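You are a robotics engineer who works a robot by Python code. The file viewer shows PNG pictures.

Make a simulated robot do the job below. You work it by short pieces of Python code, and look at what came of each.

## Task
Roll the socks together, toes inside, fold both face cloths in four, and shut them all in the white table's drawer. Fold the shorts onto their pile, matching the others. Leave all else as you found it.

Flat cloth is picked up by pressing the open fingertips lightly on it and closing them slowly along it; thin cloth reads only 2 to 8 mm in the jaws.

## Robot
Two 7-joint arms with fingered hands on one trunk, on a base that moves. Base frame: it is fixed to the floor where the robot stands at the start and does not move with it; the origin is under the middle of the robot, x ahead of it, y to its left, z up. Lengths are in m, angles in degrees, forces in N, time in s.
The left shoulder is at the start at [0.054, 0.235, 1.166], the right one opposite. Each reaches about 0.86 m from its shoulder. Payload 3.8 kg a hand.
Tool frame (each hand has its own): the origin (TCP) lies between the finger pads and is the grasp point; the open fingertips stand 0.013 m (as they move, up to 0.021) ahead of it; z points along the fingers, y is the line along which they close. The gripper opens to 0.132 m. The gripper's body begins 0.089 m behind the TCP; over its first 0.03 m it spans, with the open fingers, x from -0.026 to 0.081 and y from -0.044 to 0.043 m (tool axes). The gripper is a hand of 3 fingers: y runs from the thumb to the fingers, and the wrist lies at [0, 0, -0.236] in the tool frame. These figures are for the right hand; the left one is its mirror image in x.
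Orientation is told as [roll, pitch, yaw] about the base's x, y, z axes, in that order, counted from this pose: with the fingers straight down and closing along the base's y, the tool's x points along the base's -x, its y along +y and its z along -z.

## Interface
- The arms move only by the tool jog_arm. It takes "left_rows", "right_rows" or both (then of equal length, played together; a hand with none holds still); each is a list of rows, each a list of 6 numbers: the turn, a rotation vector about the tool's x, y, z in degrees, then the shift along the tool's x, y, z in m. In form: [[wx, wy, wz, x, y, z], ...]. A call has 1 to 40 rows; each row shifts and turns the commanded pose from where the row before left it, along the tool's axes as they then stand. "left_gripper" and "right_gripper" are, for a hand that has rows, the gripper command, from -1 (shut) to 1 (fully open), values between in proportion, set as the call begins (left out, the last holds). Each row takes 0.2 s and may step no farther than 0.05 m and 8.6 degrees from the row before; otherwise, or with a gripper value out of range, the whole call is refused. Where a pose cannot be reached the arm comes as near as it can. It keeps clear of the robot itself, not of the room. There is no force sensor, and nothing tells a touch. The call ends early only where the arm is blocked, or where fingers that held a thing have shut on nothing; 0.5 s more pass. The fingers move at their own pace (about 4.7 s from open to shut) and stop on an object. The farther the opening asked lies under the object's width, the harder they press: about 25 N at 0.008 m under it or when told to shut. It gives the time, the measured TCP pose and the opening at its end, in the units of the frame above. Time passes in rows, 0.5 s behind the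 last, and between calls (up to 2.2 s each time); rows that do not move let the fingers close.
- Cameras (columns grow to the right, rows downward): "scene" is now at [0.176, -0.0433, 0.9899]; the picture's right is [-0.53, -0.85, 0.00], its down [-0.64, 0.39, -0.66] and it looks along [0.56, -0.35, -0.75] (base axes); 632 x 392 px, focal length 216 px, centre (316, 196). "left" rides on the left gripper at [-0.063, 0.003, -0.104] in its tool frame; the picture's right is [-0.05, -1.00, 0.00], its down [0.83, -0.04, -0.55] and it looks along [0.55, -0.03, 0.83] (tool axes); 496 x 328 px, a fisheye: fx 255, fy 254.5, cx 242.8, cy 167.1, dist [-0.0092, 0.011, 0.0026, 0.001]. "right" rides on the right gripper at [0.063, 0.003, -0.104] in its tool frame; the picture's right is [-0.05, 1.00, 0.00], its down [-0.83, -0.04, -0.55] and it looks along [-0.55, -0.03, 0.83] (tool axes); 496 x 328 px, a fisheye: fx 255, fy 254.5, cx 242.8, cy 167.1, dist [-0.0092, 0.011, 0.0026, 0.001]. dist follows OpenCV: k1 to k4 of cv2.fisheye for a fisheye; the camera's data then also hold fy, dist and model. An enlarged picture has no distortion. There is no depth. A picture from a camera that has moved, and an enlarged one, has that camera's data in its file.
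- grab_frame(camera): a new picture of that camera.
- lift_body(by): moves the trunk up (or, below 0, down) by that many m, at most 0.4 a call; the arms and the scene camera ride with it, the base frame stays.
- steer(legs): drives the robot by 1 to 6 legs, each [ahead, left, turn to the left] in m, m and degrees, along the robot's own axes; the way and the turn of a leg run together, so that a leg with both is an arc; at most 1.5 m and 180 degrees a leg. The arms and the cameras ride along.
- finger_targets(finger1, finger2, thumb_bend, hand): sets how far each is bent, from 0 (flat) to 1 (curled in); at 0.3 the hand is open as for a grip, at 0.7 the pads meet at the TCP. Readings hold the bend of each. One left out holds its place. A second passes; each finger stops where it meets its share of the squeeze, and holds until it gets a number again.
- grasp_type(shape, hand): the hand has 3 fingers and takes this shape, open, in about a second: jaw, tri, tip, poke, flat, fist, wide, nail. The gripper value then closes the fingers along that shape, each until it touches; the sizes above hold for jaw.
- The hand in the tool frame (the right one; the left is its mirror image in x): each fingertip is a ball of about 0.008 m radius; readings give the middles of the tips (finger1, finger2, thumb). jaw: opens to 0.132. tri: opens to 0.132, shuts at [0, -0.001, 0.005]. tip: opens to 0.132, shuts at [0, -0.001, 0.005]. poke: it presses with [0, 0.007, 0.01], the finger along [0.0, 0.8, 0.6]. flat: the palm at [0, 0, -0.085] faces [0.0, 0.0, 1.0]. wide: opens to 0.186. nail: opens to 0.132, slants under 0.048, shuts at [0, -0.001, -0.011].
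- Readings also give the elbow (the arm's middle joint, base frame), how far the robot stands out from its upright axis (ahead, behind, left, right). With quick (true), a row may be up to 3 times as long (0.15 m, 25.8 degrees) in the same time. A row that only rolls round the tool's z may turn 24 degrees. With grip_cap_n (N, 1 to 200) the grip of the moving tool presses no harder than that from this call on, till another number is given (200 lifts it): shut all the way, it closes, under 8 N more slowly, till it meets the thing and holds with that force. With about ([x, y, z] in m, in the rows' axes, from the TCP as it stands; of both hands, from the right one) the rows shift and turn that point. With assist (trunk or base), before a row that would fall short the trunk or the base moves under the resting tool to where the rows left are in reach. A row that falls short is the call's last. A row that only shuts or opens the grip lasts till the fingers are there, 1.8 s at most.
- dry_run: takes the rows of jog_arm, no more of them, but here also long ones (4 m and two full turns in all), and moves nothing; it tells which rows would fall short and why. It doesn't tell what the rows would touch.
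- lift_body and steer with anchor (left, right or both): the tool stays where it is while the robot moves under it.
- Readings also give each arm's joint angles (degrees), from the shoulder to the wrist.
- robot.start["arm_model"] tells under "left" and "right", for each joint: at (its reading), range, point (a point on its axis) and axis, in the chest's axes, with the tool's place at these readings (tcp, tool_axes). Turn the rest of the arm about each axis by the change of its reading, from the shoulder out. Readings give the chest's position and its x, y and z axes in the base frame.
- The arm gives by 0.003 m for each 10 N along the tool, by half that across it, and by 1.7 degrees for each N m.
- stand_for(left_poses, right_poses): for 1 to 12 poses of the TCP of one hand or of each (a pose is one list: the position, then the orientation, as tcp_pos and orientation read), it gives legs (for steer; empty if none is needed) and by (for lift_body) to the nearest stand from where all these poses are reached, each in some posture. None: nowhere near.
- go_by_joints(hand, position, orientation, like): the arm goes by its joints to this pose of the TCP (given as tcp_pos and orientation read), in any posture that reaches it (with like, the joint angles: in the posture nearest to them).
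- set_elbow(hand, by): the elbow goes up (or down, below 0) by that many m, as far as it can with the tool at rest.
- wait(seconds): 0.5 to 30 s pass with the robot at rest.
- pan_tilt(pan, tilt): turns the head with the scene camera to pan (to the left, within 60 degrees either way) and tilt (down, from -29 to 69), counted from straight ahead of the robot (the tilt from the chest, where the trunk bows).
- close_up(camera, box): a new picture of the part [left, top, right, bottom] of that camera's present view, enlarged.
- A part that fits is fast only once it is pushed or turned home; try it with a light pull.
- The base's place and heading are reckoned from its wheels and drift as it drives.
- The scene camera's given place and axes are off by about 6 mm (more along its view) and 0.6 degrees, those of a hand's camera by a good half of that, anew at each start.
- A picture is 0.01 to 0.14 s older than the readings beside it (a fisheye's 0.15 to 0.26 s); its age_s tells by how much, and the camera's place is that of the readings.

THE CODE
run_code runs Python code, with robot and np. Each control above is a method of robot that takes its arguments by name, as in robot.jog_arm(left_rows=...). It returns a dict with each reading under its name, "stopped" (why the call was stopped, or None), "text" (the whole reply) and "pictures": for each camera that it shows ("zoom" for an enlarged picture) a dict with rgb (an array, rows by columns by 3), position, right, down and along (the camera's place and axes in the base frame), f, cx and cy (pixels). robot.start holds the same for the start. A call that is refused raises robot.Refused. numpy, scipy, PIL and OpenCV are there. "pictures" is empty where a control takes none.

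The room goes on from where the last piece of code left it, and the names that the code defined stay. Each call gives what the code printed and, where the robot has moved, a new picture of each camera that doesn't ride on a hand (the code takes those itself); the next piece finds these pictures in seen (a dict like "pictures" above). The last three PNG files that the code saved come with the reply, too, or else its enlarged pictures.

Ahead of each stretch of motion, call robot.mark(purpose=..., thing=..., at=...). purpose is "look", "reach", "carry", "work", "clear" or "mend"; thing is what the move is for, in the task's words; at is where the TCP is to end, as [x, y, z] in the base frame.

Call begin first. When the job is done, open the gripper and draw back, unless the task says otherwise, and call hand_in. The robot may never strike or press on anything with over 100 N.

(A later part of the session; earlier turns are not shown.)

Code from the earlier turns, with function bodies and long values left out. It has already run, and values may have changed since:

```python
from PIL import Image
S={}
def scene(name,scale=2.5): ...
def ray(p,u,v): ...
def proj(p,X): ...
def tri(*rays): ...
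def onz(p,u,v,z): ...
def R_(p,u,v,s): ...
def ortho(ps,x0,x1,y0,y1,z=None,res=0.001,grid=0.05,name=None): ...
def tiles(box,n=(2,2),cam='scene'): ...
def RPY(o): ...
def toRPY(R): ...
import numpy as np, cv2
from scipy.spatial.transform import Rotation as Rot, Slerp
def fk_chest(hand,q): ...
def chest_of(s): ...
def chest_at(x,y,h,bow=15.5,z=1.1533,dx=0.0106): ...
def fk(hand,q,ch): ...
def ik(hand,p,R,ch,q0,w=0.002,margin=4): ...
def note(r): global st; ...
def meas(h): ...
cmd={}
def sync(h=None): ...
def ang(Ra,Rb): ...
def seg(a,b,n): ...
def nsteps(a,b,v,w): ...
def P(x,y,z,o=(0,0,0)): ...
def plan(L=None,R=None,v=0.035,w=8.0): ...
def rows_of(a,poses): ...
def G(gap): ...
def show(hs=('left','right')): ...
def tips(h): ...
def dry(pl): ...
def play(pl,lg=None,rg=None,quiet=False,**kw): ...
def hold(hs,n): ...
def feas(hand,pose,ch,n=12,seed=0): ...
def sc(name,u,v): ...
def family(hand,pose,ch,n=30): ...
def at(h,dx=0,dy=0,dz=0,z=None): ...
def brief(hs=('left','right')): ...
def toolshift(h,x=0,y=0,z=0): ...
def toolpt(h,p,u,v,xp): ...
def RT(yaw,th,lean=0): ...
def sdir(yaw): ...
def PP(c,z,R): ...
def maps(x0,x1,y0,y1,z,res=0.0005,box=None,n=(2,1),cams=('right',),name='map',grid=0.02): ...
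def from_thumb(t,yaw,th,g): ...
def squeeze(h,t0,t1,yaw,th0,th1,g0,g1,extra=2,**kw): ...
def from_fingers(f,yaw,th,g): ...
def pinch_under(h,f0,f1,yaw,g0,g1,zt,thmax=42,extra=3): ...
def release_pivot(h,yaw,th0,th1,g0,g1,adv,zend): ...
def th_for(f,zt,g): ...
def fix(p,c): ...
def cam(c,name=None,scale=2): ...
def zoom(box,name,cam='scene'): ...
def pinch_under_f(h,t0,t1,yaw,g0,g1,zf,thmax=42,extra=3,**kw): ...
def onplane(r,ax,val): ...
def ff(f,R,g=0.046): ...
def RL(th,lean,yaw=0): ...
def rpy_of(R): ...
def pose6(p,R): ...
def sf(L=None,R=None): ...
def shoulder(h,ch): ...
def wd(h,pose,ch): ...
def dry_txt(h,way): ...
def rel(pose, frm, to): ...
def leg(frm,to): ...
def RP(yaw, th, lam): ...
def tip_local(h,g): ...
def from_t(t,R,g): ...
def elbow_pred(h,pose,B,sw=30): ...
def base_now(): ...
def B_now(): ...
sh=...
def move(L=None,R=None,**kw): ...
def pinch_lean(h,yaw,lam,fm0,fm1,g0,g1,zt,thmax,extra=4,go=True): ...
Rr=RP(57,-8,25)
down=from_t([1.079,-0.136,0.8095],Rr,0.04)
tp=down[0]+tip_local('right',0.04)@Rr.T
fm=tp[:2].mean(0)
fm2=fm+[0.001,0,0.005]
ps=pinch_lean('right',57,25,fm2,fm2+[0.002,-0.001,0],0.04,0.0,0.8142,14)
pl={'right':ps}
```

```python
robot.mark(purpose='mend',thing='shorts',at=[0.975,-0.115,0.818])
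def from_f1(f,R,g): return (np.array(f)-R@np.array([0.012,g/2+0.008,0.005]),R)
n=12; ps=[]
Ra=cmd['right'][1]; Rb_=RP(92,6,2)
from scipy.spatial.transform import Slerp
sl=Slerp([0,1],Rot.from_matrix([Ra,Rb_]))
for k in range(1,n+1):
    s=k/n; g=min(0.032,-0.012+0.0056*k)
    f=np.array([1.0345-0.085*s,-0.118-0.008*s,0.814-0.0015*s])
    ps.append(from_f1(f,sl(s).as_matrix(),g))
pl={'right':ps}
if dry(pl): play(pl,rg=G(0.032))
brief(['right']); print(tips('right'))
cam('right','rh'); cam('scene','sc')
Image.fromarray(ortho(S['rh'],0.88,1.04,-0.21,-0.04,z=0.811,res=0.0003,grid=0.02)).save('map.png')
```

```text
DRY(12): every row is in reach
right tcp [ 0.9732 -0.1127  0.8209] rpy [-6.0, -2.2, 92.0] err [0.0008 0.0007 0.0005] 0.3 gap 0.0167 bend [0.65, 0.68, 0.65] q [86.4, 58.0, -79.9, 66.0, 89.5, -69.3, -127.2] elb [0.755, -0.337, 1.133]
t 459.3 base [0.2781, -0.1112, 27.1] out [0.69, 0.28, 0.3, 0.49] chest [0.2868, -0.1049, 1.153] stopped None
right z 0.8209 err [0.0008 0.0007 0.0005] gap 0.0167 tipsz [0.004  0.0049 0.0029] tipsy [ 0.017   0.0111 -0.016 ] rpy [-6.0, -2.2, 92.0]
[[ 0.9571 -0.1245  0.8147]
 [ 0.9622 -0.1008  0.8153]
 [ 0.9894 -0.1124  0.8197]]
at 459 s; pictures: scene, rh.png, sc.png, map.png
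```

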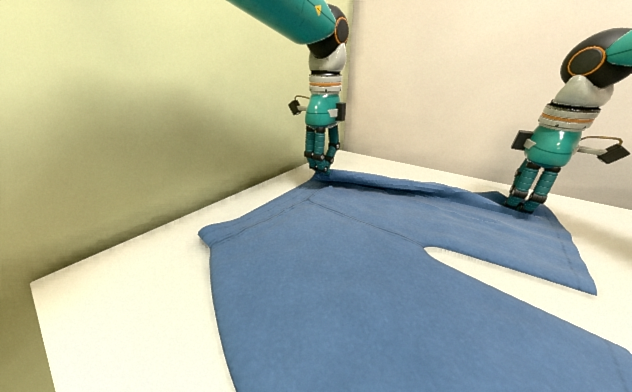

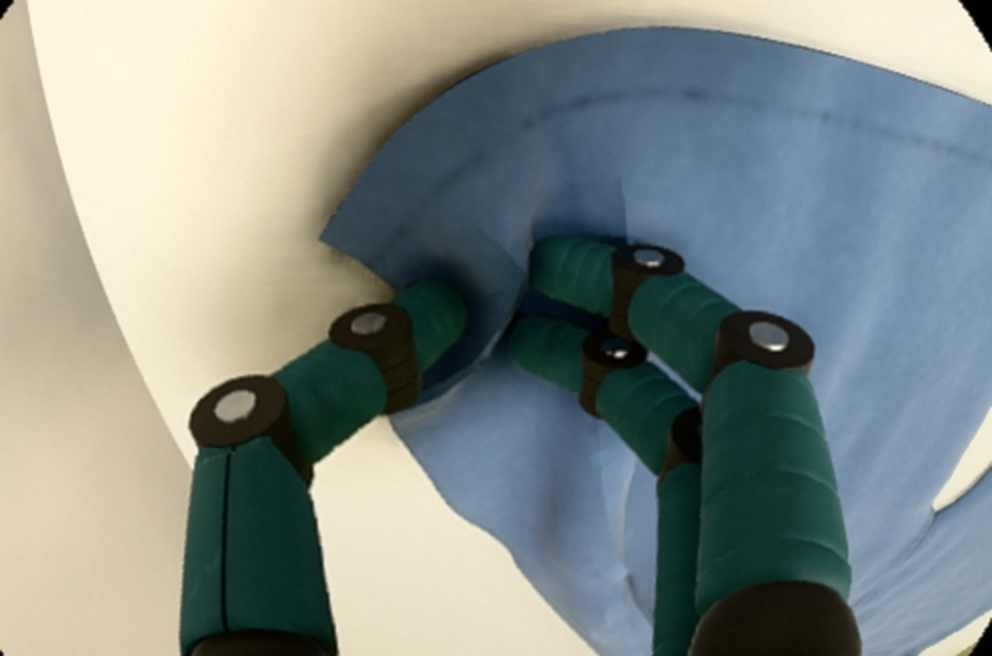

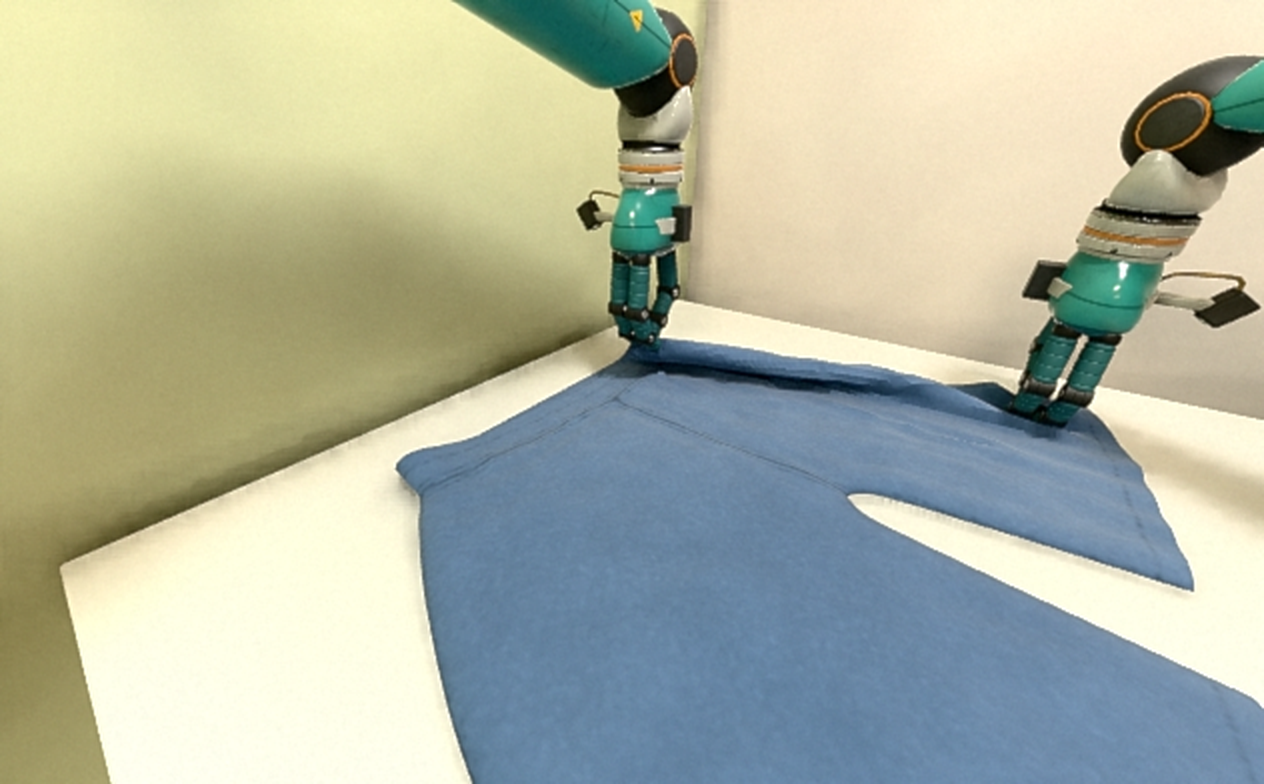

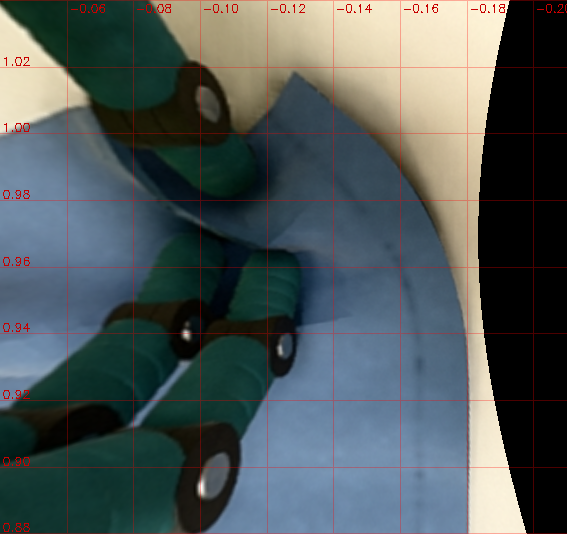

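```python
move(R=[P(0.975,-0.114,0.84,RP(92,4,2)),P(0.982,-0.118,0.852,RP(92,-2,2))],v=0.012,rg=G(0.032),quiet=True)
brief(['right'])
cam('right','rh'); cam('scene','sc')
Image.fromarray(ortho(S['rh'],0.88,1.06,-0.21,-0.02,z=0.811,res=0.0003,grid=0.02)).save('map.png')
```

```text
DRY(4): every row is in reach
right z 0.8518 err [ 0.0002  0.0007 -0.0002] gap 0.0311 tipsz [0.0054 0.0051 0.004 ] tipsy [ 0.0242  0.024  -0.0254] rpy [2.0, -2.1, 91.9]
at 461 s; pictures: scene, rh.png, sc.png, map.png
```

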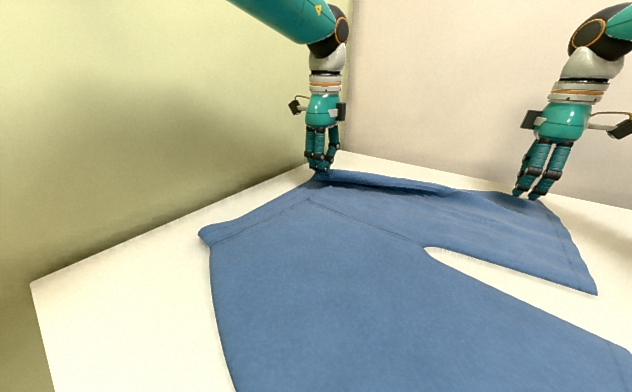

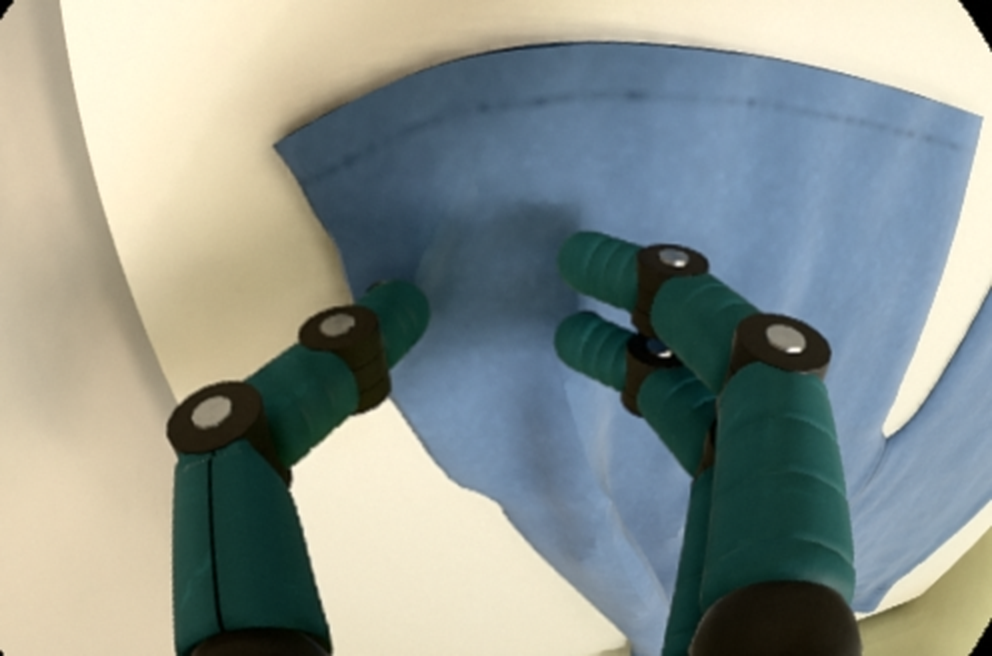

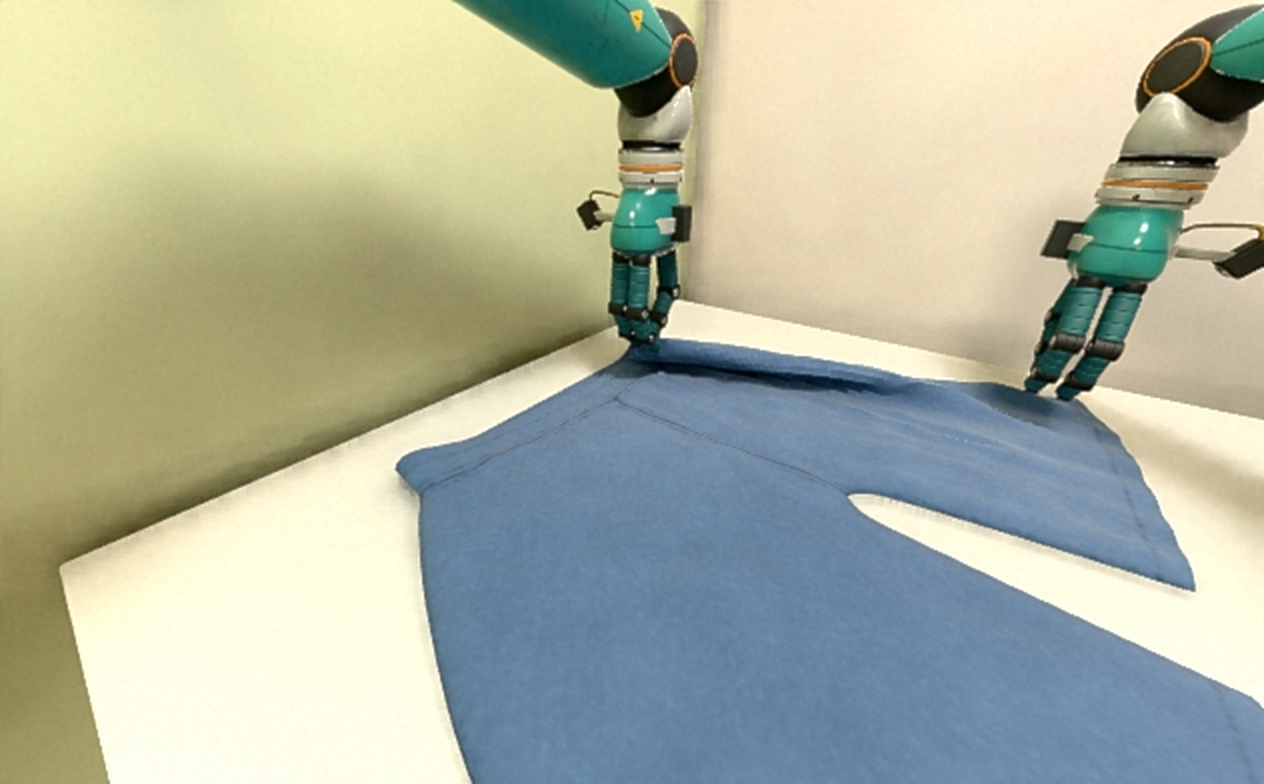

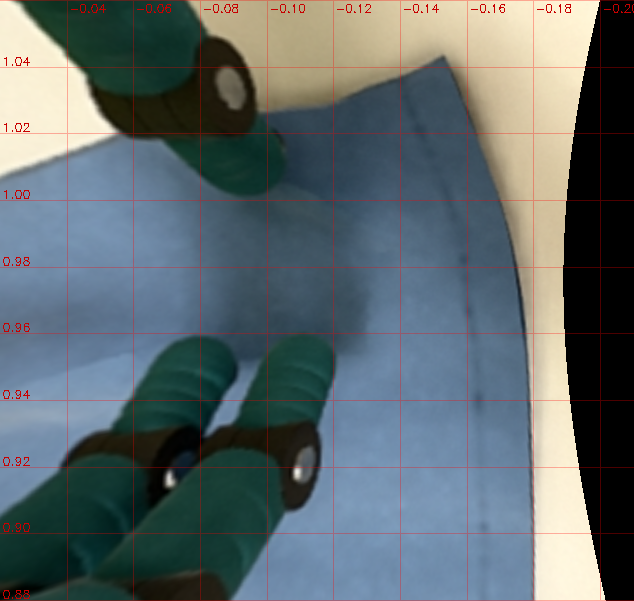

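```python
def from_fm(f,R,g): return (np.array(f)-R@np.array([0,g/2+0.008,0.005]),R)
g_=0.031
move(R=[from_fm([1.007,-0.127,0.835],RP(96,12,0),g_),from_fm([1.008,-0.127,0.8122],RP(96,12,0),g_)],v=0.013,quiet=True)
brief(['right']); print(tips('right'))
move(R=[from_fm([0.975,-0.128,0.8122],RP(94,9,0),g_),from_fm([0.961,-0.128,0.8122],RP(93,3,0),g_)],v=0.009,quiet=True)
brief(['right']); print(tips('right'))
cam('right','rh'); zoom([480,160,600,235],'z')
```

```text
DRY(6): every row is in reach
right z 0.8244 err [0.0002 0.001  0.0024] gap 0.0313 tipsz [0.0054 0.0048 0.004 ] tipsy [ 0.0231  0.0228 -0.0254] rpy [-11.8, -0.1, 95.8]
[[ 1.0098 -0.1377  0.8144]
 [ 1.0076 -0.1144  0.8151]
 [ 1.0555 -0.1206  0.8257]]
DRY(6): every row is in reach
right z 0.8219 err [0.0017 0.0009 0.0035] gap 0.0313 tipsz [0.0048 0.0049 0.004 ] tipsy [ 0.0245  0.025  -0.0254] rpy [-3.1, -0.2, 93.1]
[[ 0.9623 -0.1385  0.8157]
 [ 0.9606 -0.1156  0.8157]
 [ 1.0114 -0.124   0.8193]]
at 464 s; pictures: scene, rh.png, z.png
```

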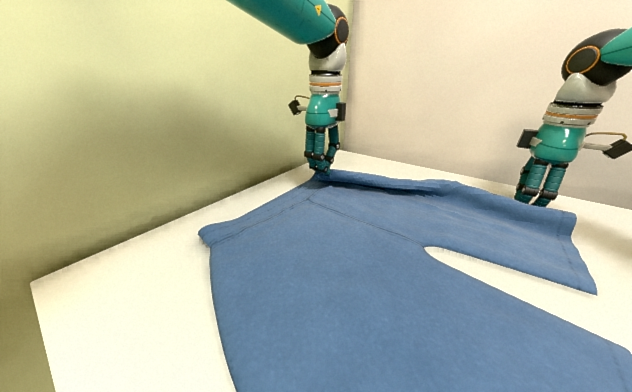

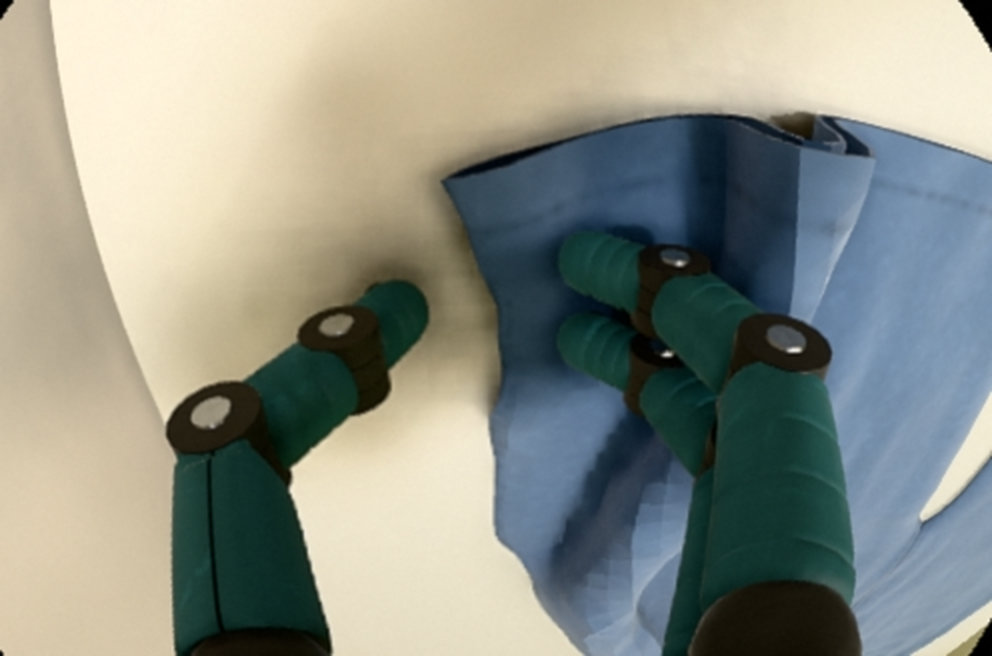

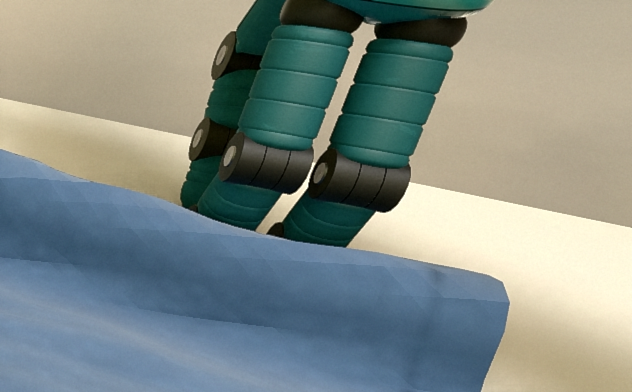

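```python
f0=np.array([0.961,-0.128,0.8135]); f1=np.array([0.9595,-0.128,0.8138])
ps=[from_fm(f0,RP(93,-5,0),0.031)]
n=6
for k in range(1,n+1):
    s=k/n; g=0.031*(1-s); f=f0+(f1-f0)*s
    th=-min(13,np.degrees(np.arcsin((f[2]-0.8093)/(g+0.017))))
    ps.append(from_fm(f,RP(93,th,0),g))
ps+=[ps[-1]]*4
pl={'right':ps}
if dry(pl): play(pl,rg=G(0.0))
brief(['right']); print(tips('right'))
cam('right','rh'); zoom([150,90,310,220],'z1',cam='right')
```

```text
DRY(11): every row is in reach
right tcp [ 0.969  -0.1272  0.8175] rpy [13.0, 0.0, 93.0] err [0.0006 0.0003 0.0006] 0.0 gap 0.0 bend [0.74, 0.75, 0.7] q [89.6, 37.4, -77.2, 17.8, 100.4, -90.6, -157.9] elb [0.746, -0.224, 1.1039]
t 466.3 base [0.2781, -0.1112, 27.1] out [0.7, 0.28, 0.3, 0.43] chest [0.2871, -0.1051, 1.1526] stopped None
right z 0.8175 err [0.0006 0.0003 0.0006] gap 0.0 tipsz [0.0031 0.0015 0.0002] tipsy [-0.0005 -0.0019  0.0036] rpy [13.0, 0.0, 93.0]
[[ 0.9694 -0.1394  0.8144]
 [ 0.9699 -0.1152  0.8156]
 [ 0.9655 -0.1275  0.8181]]
at 466 s; pictures: scene, rh.png, z1.png
```

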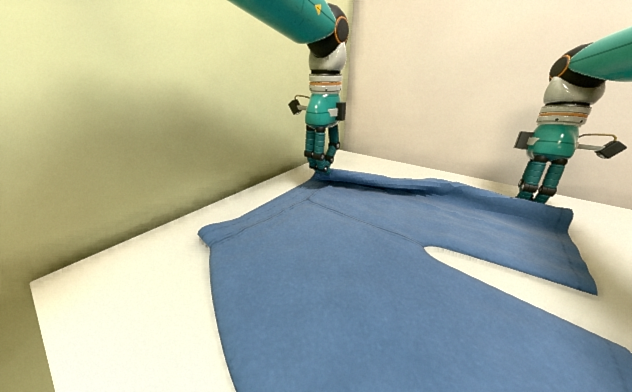

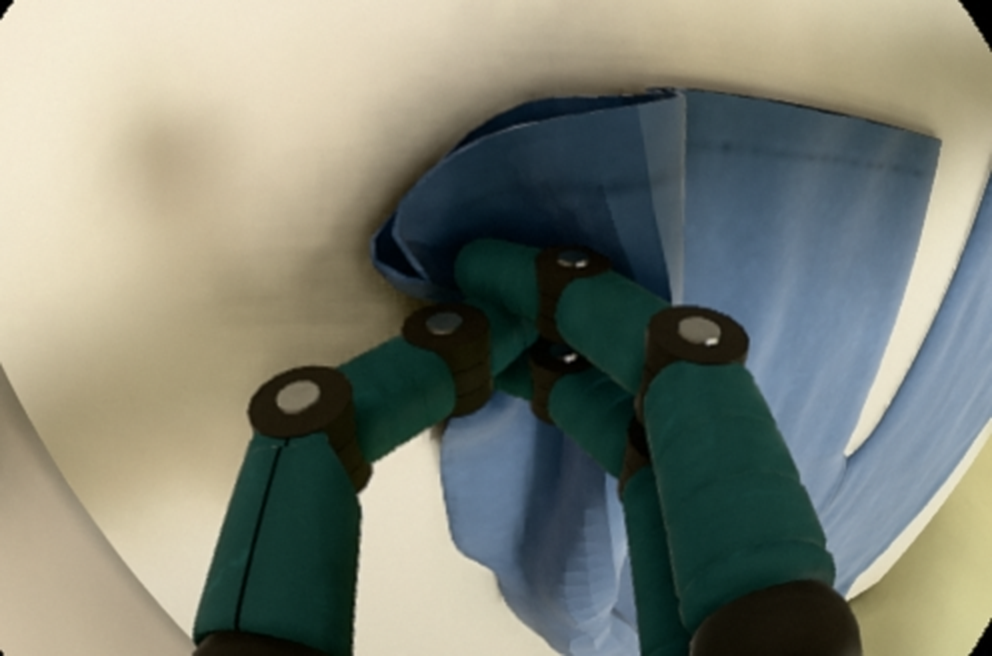

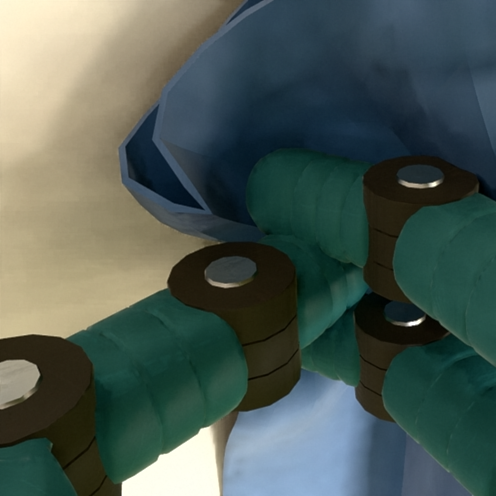

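```python
move(R=[P(0.969,-0.128,0.83,RP(93,-9,0)),P(0.969,-0.128,0.846,RP(93,-3,0))],v=0.012,quiet=True)
brief(['right'])
cam('right','rh'); zoom([480,150,600,225],'z')
Image.fromarray(ortho(S['rh'],0.86,1.04,-0.21,-0.02,z=0.811,res=0.0003,grid=0.02)).save('map.png')
```

```text
DRY(4): every row is in reach
right z 0.8462 err [-0.0001  0.0005  0.0002] gap 0.0 tipsz [0.0042 0.0032 0.0014] tipsy [-0.0002 -0.0011  0.0015] rpy [3.1, 0.0, 93.1]
at 468 s; pictures: scene, rh.png, z.png, map.png
```

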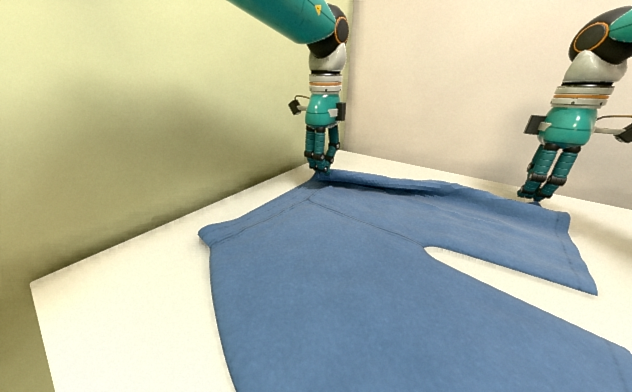

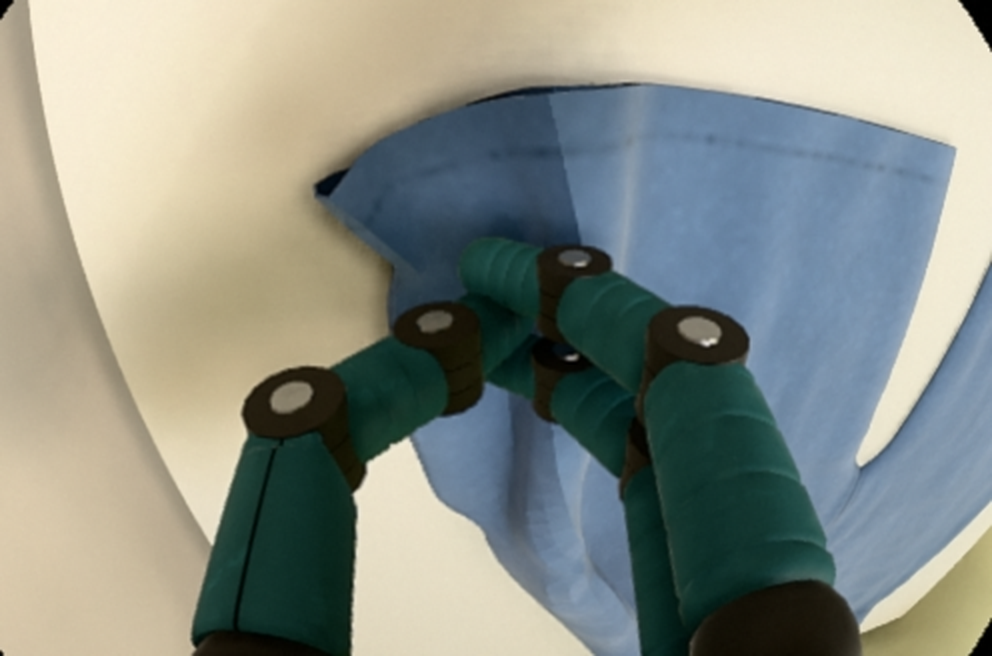

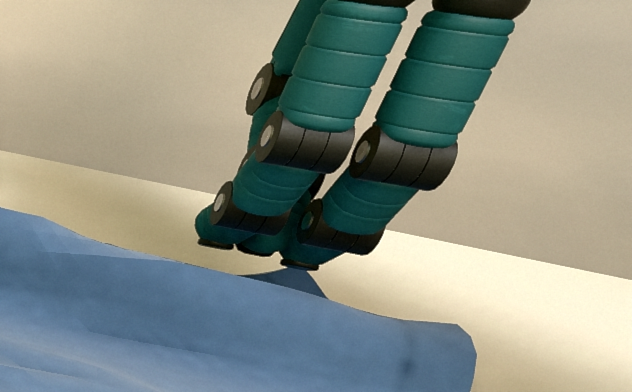

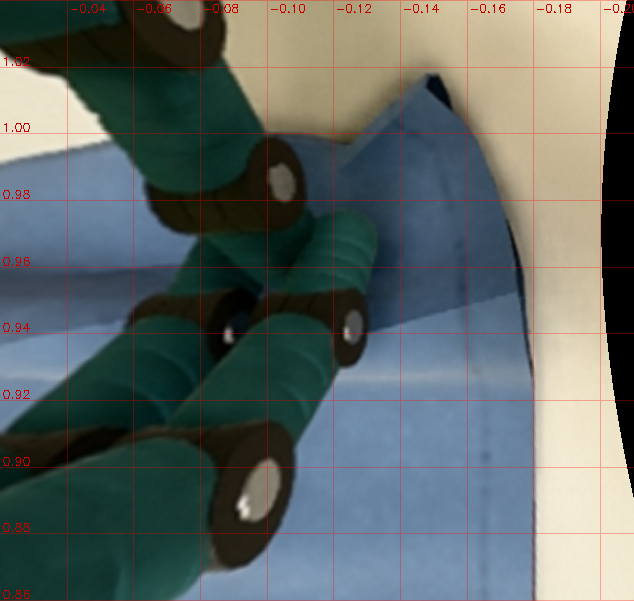

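```python
g_=0.042
a=cmd['right']; b=from_fm([0.9615,-0.135,0.842],RP(97,-3,0),g_)
pl={'right':seg(a,b,8)}
if dry(pl): play(pl,rg=G(g_),quiet=True)
brief(['right'])
move(R=[from_fm([0.9615,-0.135,0.8135],RP(97,-3.5,0),g_)],v=0.011,quiet=True)
brief(['right']); print(tips('right'))
cam('right','rh'); zoom([150,90,310,220],'z1',cam='right')
```

```text
DRY(8): every row is in reach
right z 0.8460 err [0.0008 0.0004 0.0005] gap 0.0421 tipsz [0.0057 0.0053 0.0041] tipsy [ 0.0292  0.0288 -0.0304] rpy [3.2, -0.2, 96.8]
DRY(3): every row is in reach
right z 0.8200 err [0.0013 0.0006 0.0033] gap 0.0421 tipsz [0.0057 0.0053 0.0037] tipsy [ 0.0292  0.0288 -0.0296] rpy [3.1, -0.1, 97.1]
[[ 0.9641 -0.1466  0.8159]
 [ 0.9615 -0.1226  0.8163]
 [ 1.0209 -0.1267  0.8147]]
at 471 s; pictures: scene, rh.png, z1.png
```

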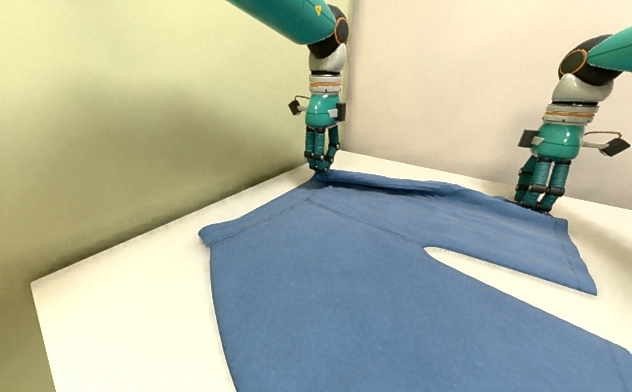

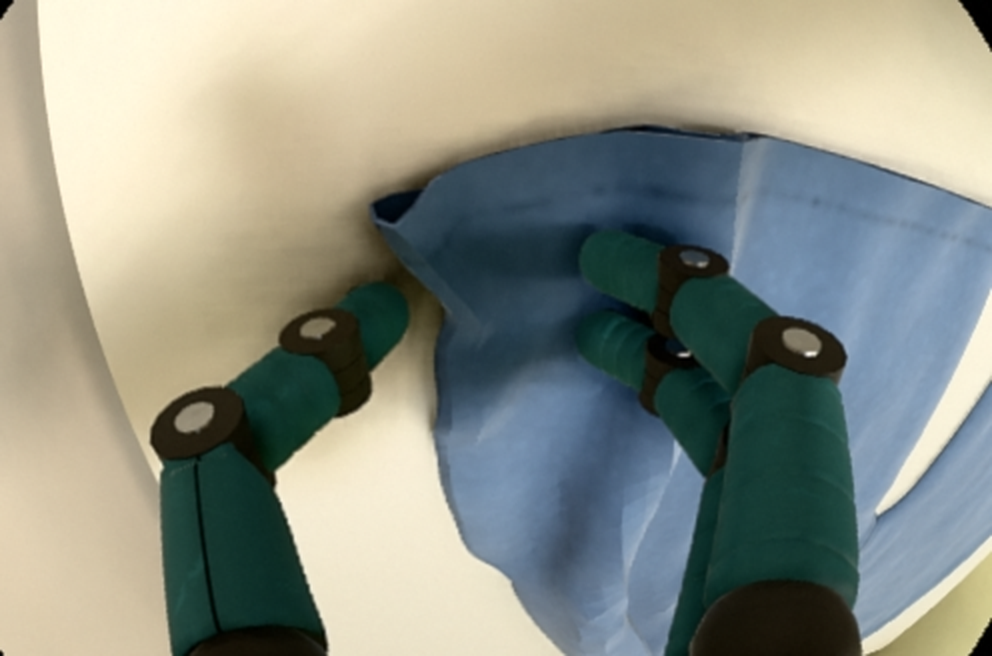

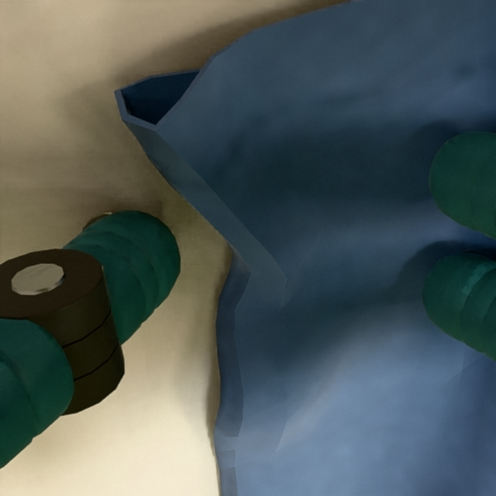

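```python
f0=np.array([0.9615,-0.135,0.8135]); f1=np.array([0.964,-0.135,0.8130])
ps=[]; n=8
for k in range(1,n+1):
    s=k/n; g=0.042*(1-s); f=f0+(f1-f0)*s
    th=-min(9,np.degrees(np.arcsin((f[2]-0.8088)/(g+0.017))))
    ps.append(from_fm(f,RP(97,th,0),g))
ps+=[ps[-1]]*4
pl={'right':ps}
if dry(pl): play(pl,rg=G(0.0))
brief(['right']); print(tips('right'))
cam('right','rh'); zoom([150,90,310,220],'z1',cam='right')
```

```text
DRY(12): every row is in reach
right tcp [ 0.974  -0.1325  0.8208] rpy [8.9, -0.1, 96.9] err [0.0014 0.0014 0.0041] 0.2 gap 0.0 bend [0.72, 0.71, 0.68] q [88.3, 45.9, -78.3, 35.3, 99.6, -85.5, -152.8] elb [0.755, -0.27, 1.115]
t 473.6 base [0.2781, -0.1112, 27.1] out [0.69, 0.28, 0.3, 0.43] chest [0.2866, -0.1048, 1.1529] stopped None
right z 0.8208 err [0.0014 0.0014 0.0041] gap 0.0 tipsz [0.0054 0.0061 0.0039] tipsy [ 0.0029  0.004  -0.0136] rpy [8.9, -0.1, 96.9]
[[ 0.9717 -0.1445  0.8159]
 [ 0.9677 -0.1209  0.8154]
 [ 0.9868 -0.1313  0.8148]]
at 474 s; pictures: scene, rh.png, z1.png
```

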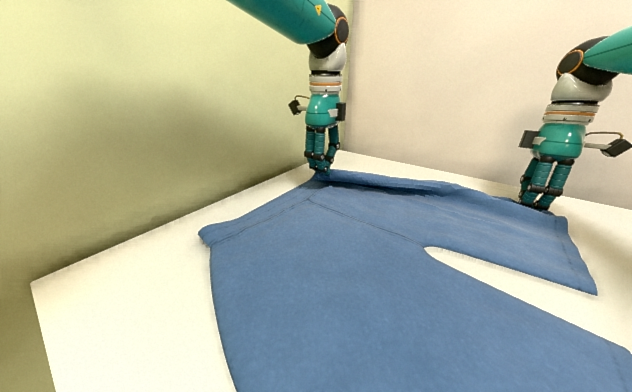

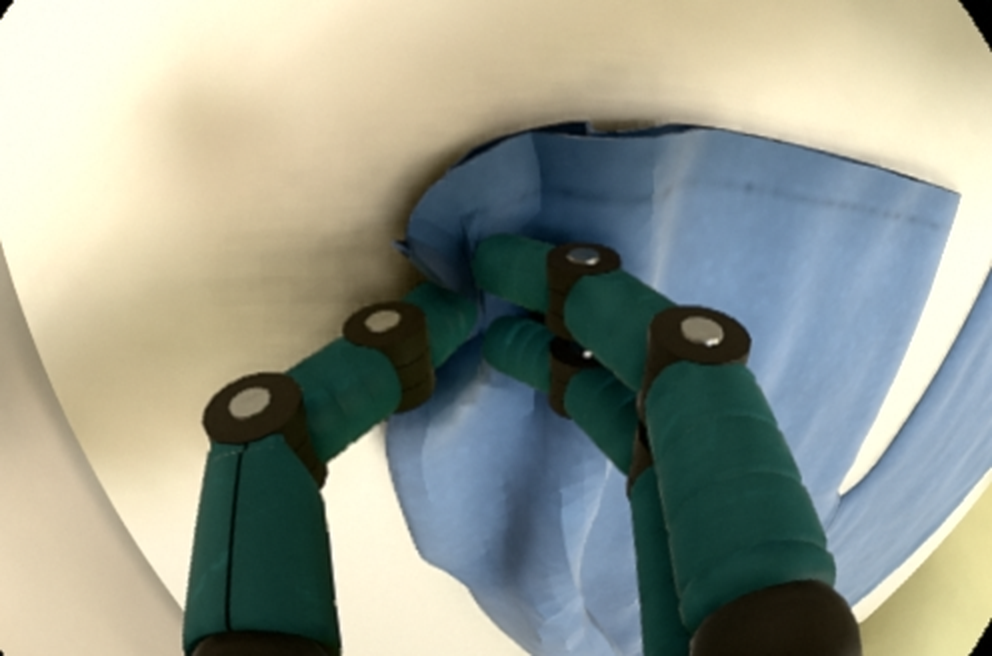

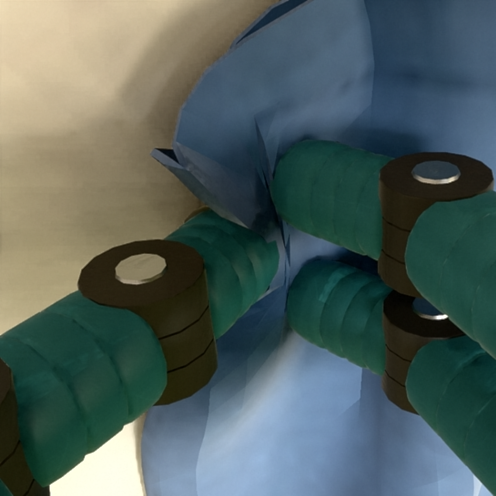

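```python
robot.mark(purpose='work',thing='shorts',at=[0.875,-0.122,1.055])
Lw=[P(0.822,0.235,0.865,RT(89,5)),P(0.84,0.25,0.885,RT(89,13))]
Rw=[P(0.972,-0.132,0.85,RP(97,-5,0)),P(0.958,-0.13,0.905,RP(96,0,0))]
move(L=Lw,R=Rw,v=0.02,quiet=True); brief(['left','right'])
cam('scene','sc'); cam('right','rh')
```

```text
DRY(5): every row is in reach
left z 0.8846 err [-0.0001  0.     -0.0004] gap 0.0 tipsz [0.0063 0.0049 0.0034] tipsy [ 0.004   0.004  -0.0079] rpy [-13.1, 0.3, 88.8]
right z 0.9055 err [0.0007 0.0002 0.0005] gap 0.0 tipsz [0.0054 0.0061 0.0039] tipsy [ 0.0029  0.004  -0.0136] rpy [0.1, 0.0, 95.9]
at 476 s; pictures: scene, sc.png, rh.png
```

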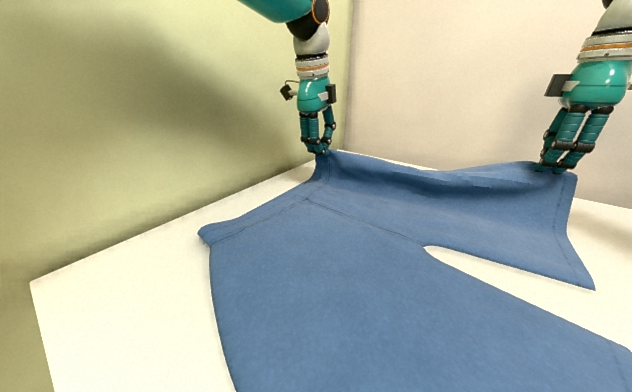

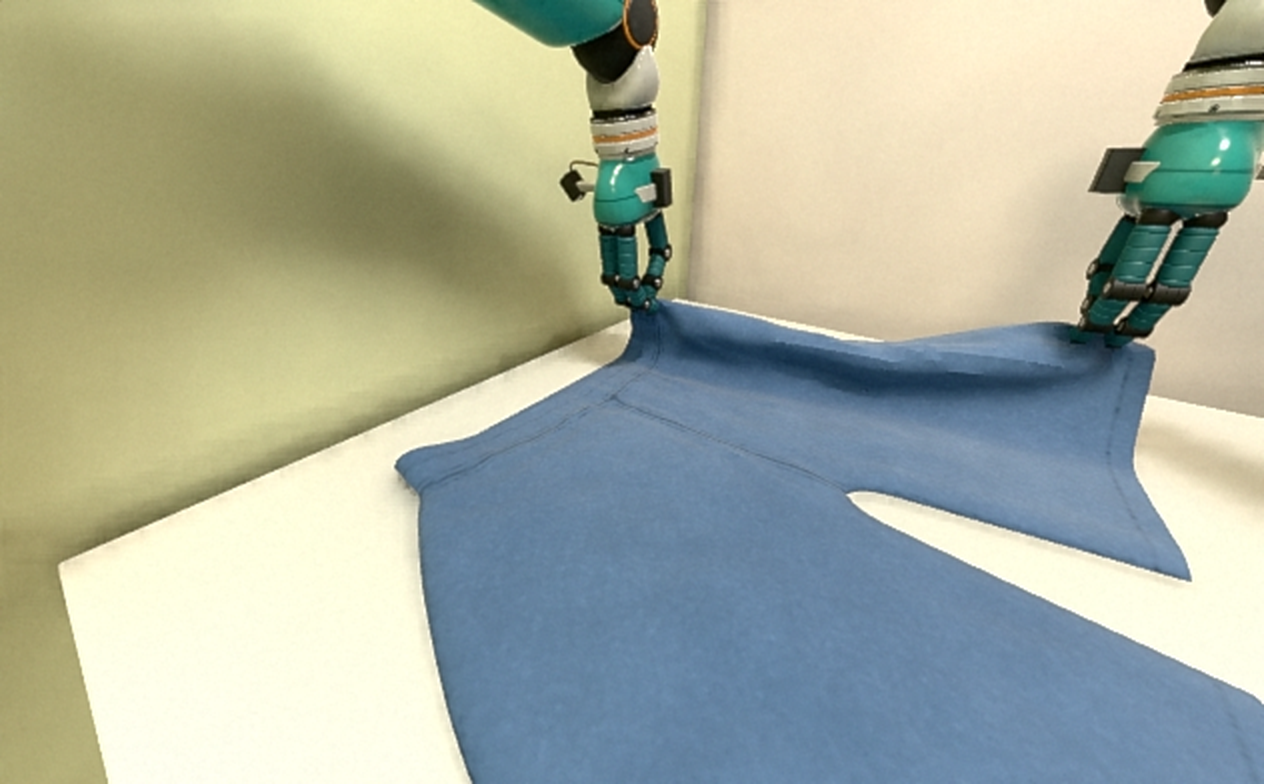

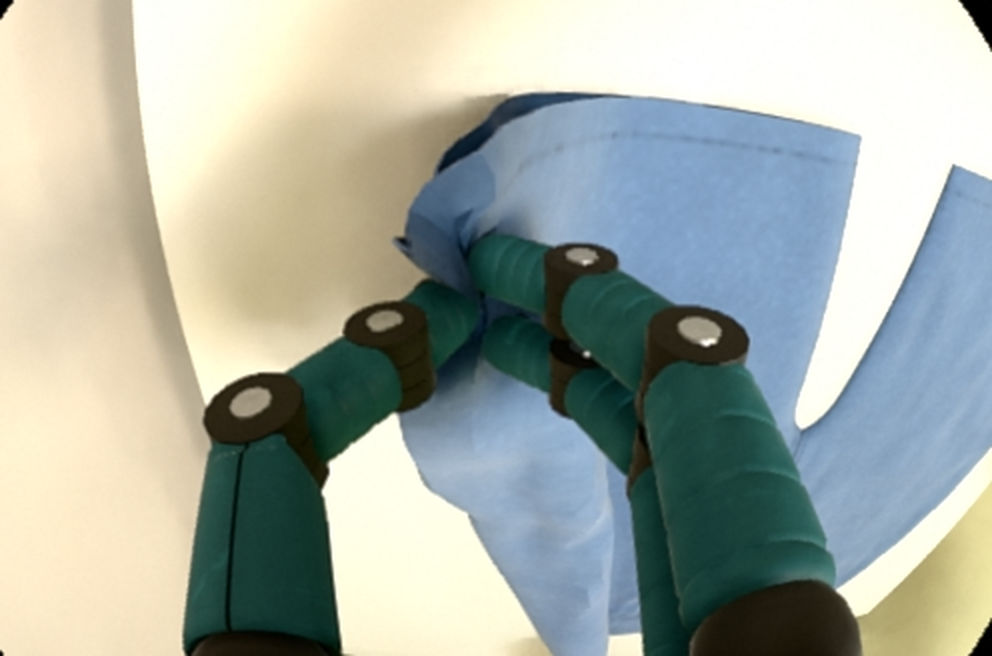

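```python
Lw=[P(0.858,0.266,0.905,RT(89,20)),P(0.868,0.276,0.918,RT(89,25))]
Rw=[P(0.925,-0.13,0.99,RP(95,8,0)),P(0.872,-0.124,1.055,RP(94,16,0))]
move(L=Lw,R=Rw,v=0.028)
cam('scene','sc')
```

```text
DRY(8): every row is in reach
left tcp [0.8684 0.2745 0.9171] rpy [-25.0, -0.1, 88.7] err [ 0.0004 -0.0015 -0.0009] 0.3 gap 0.0 bend [0.71, 0.72, 0.7] q [109.6, 36.6, -100.6, 57.7, -74.8, 49.5, 14.0] elb [0.4801, 0.311, 1.204]
right tcp [ 0.8726 -0.1236  1.0549] rpy [-15.7, -0.2, 94.1] err [ 0.0006  0.0004 -0.0001] 0.4 gap 0.0 bend [0.72, 0.71, 0.68] q [106.7, 78.3, -73.9, 105.1, 91.3, -89.6, -105.8] elb [0.7228, -0.4138, 1.2529]
t 477.6 base [0.2781, -0.1112, 27.1] out [0.74, 0.28, 0.36, 0.55] chest [0.2869, -0.1052, 1.1533] stopped None
at 478 s; pictures: scene, sc.png
```

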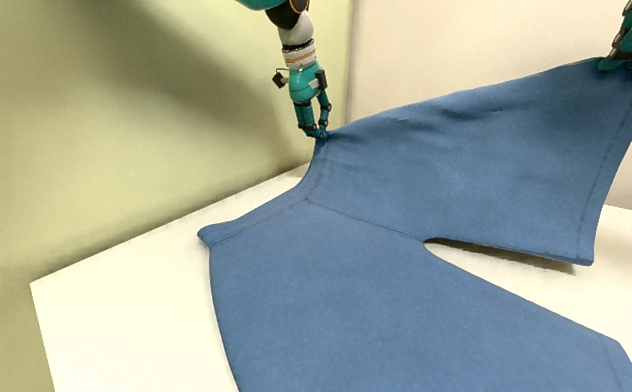

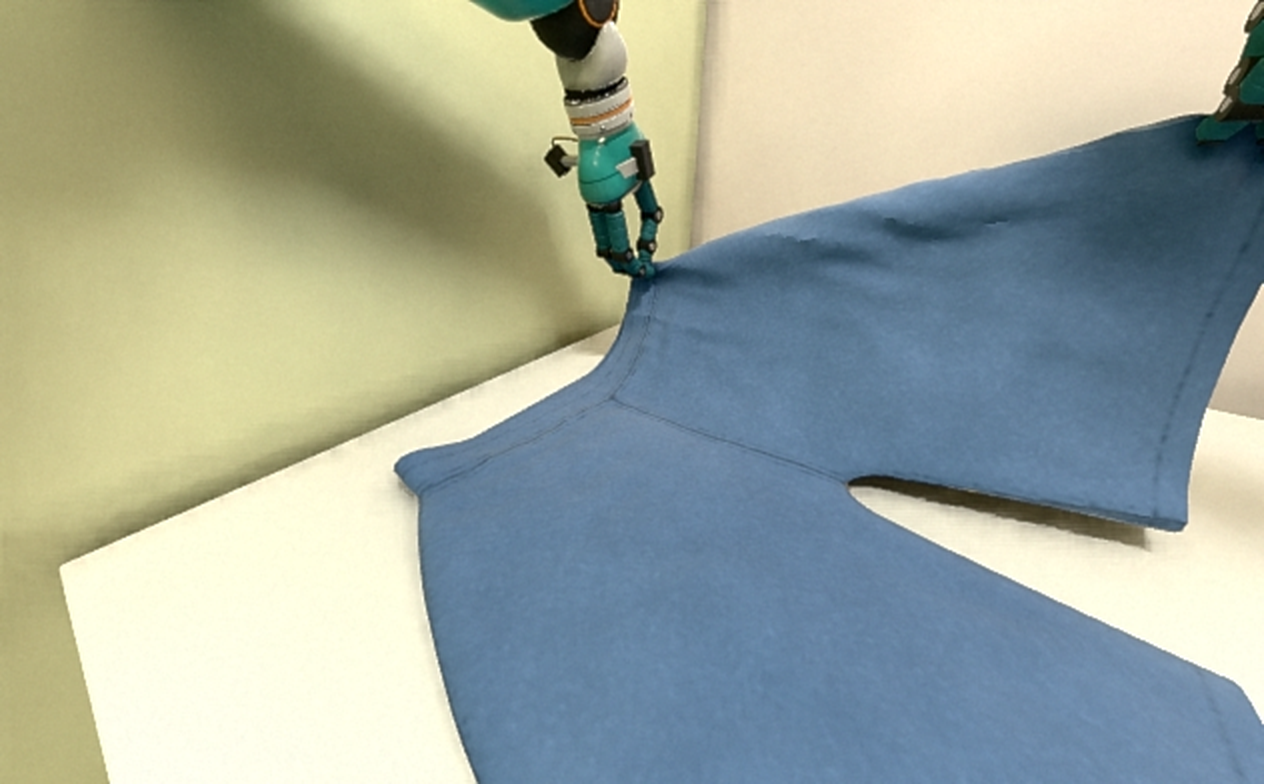

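```python
robot.mark(purpose='work',thing='shorts',at=[0.637,-0.138,1.055])
B4=B_now(); B5=(B4[0]-0.235,B4[1]-0.015,B4[2])
note(robot.steer(legs=[leg(B4,B5)])); sync(); show()
cam('scene','sc'); cam('left','lh'); cam('right','rh')
```

```text
left tcp [0.6379 0.261  0.9174] rpy [-25.0, -0.2, 88.7] err [0. 0. 0.] 0.0 gap 0.0 bend [0.71, 0.72, 0.7] q [109.7, 36.7, -100.6, 57.7, -74.8, 49.5, 14.0] elb [0.2491, 0.297, 1.2041]
right tcp [ 0.6423 -0.1376  1.0547] rpy [-15.9, 0.0, 94.1] err [0. 0. 0.] 0.0 gap 0.0 bend [0.72, 0.71, 0.68] q [106.8, 78.2, -74.0, 105.1, 91.0, -89.7, -105.7] elb [0.4921, -0.428, 1.253]
t 480.3 base [0.0491, -0.1246, 27.5] out [0.74, 0.28, 0.36, 0.54] chest [0.0564, -0.1196, 1.1534] stopped None
at 481 s; pictures: scene, sc.png, lh.png, rh.png
```

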